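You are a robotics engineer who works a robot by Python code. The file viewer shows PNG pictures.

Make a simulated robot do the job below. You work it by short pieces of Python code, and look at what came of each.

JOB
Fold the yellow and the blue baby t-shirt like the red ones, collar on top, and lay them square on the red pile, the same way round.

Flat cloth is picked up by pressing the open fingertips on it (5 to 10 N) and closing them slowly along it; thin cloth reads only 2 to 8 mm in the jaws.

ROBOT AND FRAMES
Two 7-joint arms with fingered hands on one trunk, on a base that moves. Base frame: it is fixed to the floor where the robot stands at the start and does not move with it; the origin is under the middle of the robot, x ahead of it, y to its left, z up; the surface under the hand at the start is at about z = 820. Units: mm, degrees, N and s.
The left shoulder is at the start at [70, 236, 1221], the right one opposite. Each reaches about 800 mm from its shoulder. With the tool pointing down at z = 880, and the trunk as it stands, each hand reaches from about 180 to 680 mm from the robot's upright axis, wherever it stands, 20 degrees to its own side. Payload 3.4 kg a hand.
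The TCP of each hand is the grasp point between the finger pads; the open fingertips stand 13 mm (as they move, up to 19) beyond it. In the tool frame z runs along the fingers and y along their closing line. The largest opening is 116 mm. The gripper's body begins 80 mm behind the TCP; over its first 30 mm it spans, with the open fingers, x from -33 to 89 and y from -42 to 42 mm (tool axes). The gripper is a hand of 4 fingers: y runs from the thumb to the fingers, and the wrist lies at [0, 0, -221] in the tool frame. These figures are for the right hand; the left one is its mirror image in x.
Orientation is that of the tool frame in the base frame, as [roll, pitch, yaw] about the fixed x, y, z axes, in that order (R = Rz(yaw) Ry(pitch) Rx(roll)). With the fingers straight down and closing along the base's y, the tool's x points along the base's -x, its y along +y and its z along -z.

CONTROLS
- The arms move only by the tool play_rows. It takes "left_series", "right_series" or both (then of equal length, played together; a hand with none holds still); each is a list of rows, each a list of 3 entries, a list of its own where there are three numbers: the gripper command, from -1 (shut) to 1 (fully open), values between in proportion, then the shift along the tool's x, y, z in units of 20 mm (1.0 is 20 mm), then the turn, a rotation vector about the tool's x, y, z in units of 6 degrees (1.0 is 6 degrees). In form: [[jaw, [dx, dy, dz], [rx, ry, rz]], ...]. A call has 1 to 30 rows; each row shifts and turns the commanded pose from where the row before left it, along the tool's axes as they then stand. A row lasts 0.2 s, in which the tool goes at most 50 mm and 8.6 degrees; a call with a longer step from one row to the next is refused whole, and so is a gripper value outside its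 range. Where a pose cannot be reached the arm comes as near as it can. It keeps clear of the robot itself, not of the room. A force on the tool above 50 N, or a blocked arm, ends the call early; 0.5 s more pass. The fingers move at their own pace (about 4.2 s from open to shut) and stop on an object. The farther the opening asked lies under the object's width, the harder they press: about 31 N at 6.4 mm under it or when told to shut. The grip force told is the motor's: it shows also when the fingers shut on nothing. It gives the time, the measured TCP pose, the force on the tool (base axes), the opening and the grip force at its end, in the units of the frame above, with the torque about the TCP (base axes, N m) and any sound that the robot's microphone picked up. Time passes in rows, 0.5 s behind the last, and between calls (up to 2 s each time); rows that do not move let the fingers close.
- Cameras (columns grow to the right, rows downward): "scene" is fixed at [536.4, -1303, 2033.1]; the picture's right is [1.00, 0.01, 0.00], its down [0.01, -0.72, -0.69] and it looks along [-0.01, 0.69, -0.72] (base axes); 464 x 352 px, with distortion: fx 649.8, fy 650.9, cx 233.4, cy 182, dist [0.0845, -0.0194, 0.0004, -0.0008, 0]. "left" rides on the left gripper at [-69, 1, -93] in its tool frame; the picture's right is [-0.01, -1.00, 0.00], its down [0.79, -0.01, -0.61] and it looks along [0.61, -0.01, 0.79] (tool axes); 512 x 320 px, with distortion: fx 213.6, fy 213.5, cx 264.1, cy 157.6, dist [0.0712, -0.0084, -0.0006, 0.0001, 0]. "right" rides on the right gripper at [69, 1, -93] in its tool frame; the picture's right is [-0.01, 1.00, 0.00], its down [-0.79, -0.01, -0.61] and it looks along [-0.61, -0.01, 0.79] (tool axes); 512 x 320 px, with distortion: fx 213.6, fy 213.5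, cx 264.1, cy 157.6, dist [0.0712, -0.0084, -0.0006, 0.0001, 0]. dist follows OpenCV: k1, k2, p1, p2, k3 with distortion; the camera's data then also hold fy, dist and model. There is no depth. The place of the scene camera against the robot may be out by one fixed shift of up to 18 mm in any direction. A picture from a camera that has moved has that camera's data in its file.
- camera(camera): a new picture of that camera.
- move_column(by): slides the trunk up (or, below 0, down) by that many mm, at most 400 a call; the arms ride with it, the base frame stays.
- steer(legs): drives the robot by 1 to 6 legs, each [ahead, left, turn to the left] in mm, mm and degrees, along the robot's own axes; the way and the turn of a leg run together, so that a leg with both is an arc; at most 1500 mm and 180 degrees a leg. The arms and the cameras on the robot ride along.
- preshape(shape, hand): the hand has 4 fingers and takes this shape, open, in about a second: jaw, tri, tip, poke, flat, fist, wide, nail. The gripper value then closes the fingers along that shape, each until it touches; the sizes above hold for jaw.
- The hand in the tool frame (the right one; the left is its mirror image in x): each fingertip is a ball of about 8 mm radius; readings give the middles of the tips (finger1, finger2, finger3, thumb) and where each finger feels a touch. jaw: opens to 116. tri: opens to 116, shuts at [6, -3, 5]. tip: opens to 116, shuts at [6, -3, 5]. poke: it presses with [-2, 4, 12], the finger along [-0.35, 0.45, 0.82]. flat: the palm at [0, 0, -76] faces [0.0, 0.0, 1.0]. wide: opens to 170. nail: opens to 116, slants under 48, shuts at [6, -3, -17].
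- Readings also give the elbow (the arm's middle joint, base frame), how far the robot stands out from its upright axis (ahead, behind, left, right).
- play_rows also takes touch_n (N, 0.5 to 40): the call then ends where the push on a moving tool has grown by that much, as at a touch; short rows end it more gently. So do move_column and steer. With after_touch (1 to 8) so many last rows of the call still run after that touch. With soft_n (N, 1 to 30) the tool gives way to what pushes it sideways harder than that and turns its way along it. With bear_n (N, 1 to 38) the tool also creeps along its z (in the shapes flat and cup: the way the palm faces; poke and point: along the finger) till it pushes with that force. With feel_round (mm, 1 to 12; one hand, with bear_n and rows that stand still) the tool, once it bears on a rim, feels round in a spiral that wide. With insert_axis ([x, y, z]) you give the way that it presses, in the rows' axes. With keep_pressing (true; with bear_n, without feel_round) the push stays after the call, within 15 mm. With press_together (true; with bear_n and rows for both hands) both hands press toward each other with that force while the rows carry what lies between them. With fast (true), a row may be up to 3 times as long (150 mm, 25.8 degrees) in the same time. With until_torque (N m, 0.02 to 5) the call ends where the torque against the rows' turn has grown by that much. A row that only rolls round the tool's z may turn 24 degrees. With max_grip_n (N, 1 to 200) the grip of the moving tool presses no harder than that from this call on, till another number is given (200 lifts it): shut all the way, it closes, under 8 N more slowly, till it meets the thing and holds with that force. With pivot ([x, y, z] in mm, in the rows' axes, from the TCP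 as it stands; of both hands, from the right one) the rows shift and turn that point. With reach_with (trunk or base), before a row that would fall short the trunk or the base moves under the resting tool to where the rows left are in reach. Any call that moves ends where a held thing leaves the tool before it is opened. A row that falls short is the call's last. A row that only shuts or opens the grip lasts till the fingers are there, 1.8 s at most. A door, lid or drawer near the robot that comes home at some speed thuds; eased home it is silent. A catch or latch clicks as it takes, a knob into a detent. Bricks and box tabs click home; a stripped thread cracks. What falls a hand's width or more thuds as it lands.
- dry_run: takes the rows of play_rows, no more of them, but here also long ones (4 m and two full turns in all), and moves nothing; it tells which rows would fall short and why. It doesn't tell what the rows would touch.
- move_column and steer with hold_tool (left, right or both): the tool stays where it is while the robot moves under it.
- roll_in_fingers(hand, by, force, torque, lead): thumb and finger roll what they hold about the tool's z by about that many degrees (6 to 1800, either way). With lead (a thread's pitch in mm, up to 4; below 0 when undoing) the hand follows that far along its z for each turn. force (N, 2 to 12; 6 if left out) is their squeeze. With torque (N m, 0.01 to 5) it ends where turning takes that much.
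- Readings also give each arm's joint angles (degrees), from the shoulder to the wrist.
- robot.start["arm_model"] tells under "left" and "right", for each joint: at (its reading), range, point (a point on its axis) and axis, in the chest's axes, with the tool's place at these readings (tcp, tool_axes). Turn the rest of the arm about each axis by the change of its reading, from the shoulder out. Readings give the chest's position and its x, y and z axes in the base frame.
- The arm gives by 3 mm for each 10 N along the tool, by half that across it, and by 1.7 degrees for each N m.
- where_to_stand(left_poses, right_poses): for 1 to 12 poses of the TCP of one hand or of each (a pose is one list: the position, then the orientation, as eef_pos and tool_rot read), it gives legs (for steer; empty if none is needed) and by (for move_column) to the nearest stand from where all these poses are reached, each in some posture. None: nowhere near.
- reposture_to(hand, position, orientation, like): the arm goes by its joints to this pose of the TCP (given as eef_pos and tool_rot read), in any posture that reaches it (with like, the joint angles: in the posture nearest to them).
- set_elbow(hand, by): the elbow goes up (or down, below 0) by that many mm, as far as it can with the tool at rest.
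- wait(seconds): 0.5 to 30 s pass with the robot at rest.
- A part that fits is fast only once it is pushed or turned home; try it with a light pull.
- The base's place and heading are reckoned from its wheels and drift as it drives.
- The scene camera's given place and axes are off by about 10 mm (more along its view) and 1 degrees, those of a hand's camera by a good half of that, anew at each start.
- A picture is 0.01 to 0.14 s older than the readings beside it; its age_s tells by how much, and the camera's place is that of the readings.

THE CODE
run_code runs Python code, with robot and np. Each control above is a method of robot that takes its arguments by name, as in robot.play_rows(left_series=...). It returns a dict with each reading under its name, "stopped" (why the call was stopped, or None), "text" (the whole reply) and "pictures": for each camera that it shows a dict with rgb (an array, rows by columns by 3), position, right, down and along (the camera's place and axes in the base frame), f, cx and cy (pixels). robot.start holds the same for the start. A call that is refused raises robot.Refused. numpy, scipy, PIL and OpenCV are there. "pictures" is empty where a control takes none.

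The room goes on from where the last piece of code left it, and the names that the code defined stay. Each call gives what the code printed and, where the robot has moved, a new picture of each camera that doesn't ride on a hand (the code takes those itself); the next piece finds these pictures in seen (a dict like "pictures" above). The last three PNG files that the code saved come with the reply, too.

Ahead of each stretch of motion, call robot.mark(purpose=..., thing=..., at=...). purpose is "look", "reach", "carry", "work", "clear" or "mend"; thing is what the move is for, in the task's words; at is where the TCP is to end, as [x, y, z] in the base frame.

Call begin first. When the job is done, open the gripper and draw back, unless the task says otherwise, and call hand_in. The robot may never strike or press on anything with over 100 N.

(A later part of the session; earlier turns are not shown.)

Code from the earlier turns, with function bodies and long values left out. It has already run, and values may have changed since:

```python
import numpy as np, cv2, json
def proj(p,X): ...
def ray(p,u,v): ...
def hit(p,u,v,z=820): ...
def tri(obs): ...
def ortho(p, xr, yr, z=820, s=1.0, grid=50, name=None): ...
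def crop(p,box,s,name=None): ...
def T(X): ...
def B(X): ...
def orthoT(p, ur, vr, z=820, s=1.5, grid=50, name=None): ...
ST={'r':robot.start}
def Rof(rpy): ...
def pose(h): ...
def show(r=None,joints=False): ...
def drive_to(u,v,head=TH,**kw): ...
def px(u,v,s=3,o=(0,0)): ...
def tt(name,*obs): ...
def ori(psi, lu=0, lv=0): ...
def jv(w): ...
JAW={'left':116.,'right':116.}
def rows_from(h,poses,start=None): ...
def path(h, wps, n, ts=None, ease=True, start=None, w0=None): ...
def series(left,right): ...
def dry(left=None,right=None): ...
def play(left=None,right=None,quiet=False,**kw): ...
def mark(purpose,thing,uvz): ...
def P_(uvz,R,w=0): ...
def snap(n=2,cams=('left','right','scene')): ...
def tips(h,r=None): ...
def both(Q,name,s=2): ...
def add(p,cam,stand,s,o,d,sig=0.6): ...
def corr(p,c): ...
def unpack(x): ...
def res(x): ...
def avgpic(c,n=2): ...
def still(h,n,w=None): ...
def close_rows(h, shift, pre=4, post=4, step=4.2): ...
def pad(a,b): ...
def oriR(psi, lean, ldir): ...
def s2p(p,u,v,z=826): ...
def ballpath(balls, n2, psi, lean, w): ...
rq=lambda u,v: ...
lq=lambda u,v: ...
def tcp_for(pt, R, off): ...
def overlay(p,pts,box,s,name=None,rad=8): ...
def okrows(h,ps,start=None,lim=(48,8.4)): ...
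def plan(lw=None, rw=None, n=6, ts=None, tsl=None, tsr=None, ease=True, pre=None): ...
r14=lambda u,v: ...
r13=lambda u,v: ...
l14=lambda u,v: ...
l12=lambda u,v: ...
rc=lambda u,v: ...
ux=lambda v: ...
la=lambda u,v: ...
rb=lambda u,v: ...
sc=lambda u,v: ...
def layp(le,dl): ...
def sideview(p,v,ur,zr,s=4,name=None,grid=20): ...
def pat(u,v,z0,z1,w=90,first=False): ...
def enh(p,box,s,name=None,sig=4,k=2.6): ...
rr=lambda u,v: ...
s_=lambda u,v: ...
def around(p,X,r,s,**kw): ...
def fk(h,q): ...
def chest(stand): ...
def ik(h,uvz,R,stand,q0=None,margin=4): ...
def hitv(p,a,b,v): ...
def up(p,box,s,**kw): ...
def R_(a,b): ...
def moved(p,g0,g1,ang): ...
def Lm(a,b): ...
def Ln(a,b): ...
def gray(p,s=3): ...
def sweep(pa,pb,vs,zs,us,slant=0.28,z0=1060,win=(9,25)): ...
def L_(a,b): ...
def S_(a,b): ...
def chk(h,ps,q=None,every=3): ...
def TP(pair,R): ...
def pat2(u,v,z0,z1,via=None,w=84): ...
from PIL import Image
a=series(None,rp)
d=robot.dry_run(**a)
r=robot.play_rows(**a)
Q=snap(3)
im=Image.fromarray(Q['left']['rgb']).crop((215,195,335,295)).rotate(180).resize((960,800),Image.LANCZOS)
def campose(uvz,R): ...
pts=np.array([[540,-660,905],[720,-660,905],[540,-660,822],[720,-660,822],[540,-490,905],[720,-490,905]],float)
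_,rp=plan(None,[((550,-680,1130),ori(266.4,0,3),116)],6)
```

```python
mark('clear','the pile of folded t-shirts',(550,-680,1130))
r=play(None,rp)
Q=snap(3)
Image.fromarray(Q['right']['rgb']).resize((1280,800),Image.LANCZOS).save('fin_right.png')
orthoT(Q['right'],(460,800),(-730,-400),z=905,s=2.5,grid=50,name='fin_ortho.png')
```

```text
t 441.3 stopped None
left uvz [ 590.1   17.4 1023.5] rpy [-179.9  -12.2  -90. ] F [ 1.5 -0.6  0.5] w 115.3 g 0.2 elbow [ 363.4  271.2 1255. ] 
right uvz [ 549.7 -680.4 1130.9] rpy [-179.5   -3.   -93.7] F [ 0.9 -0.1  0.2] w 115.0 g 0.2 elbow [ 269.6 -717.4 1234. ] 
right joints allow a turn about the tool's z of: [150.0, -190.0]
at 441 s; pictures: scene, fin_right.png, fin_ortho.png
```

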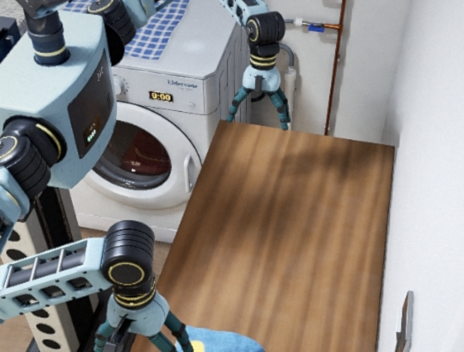

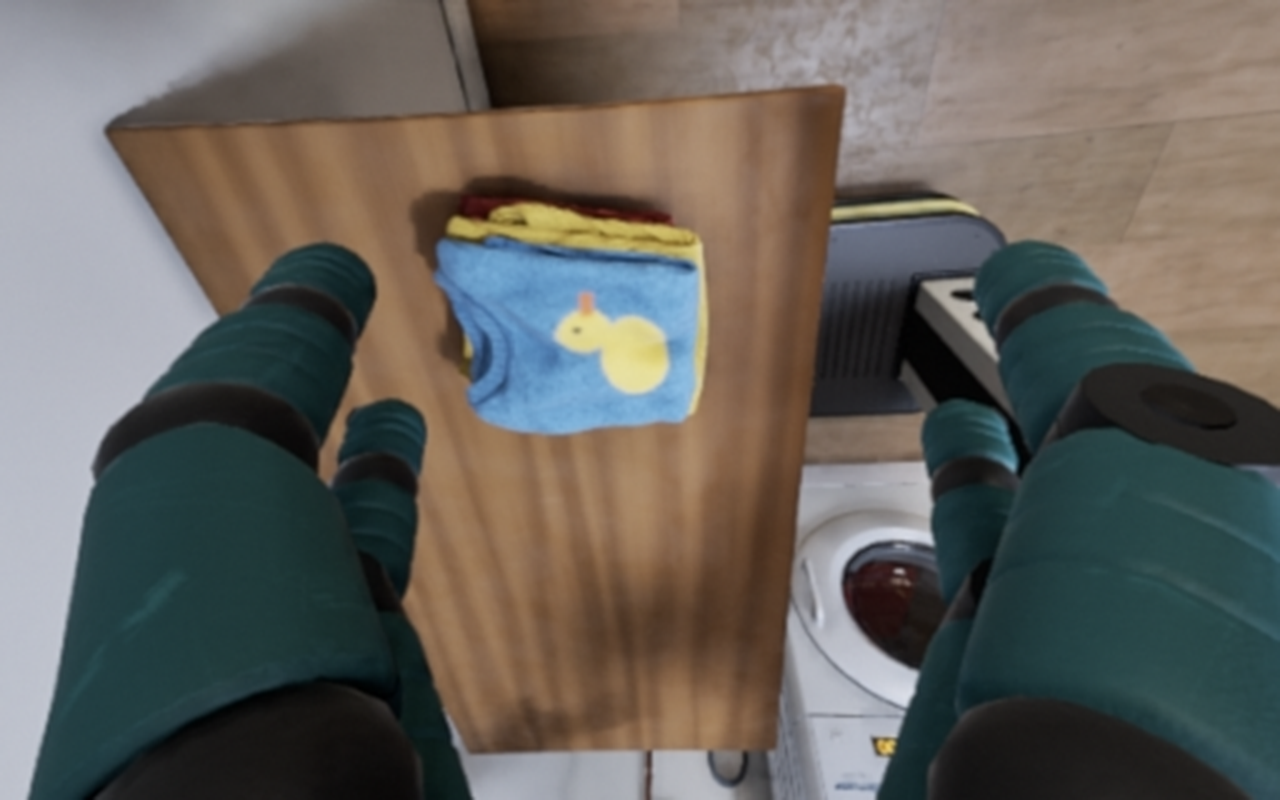

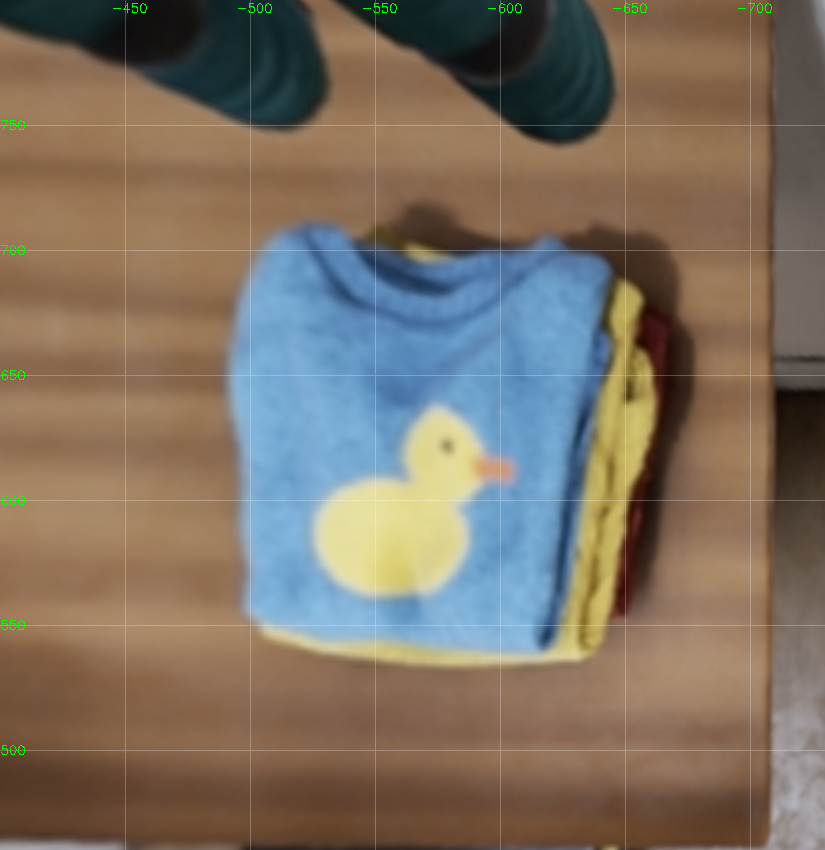

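Request:
hand_in()

```text
Handed in.
```

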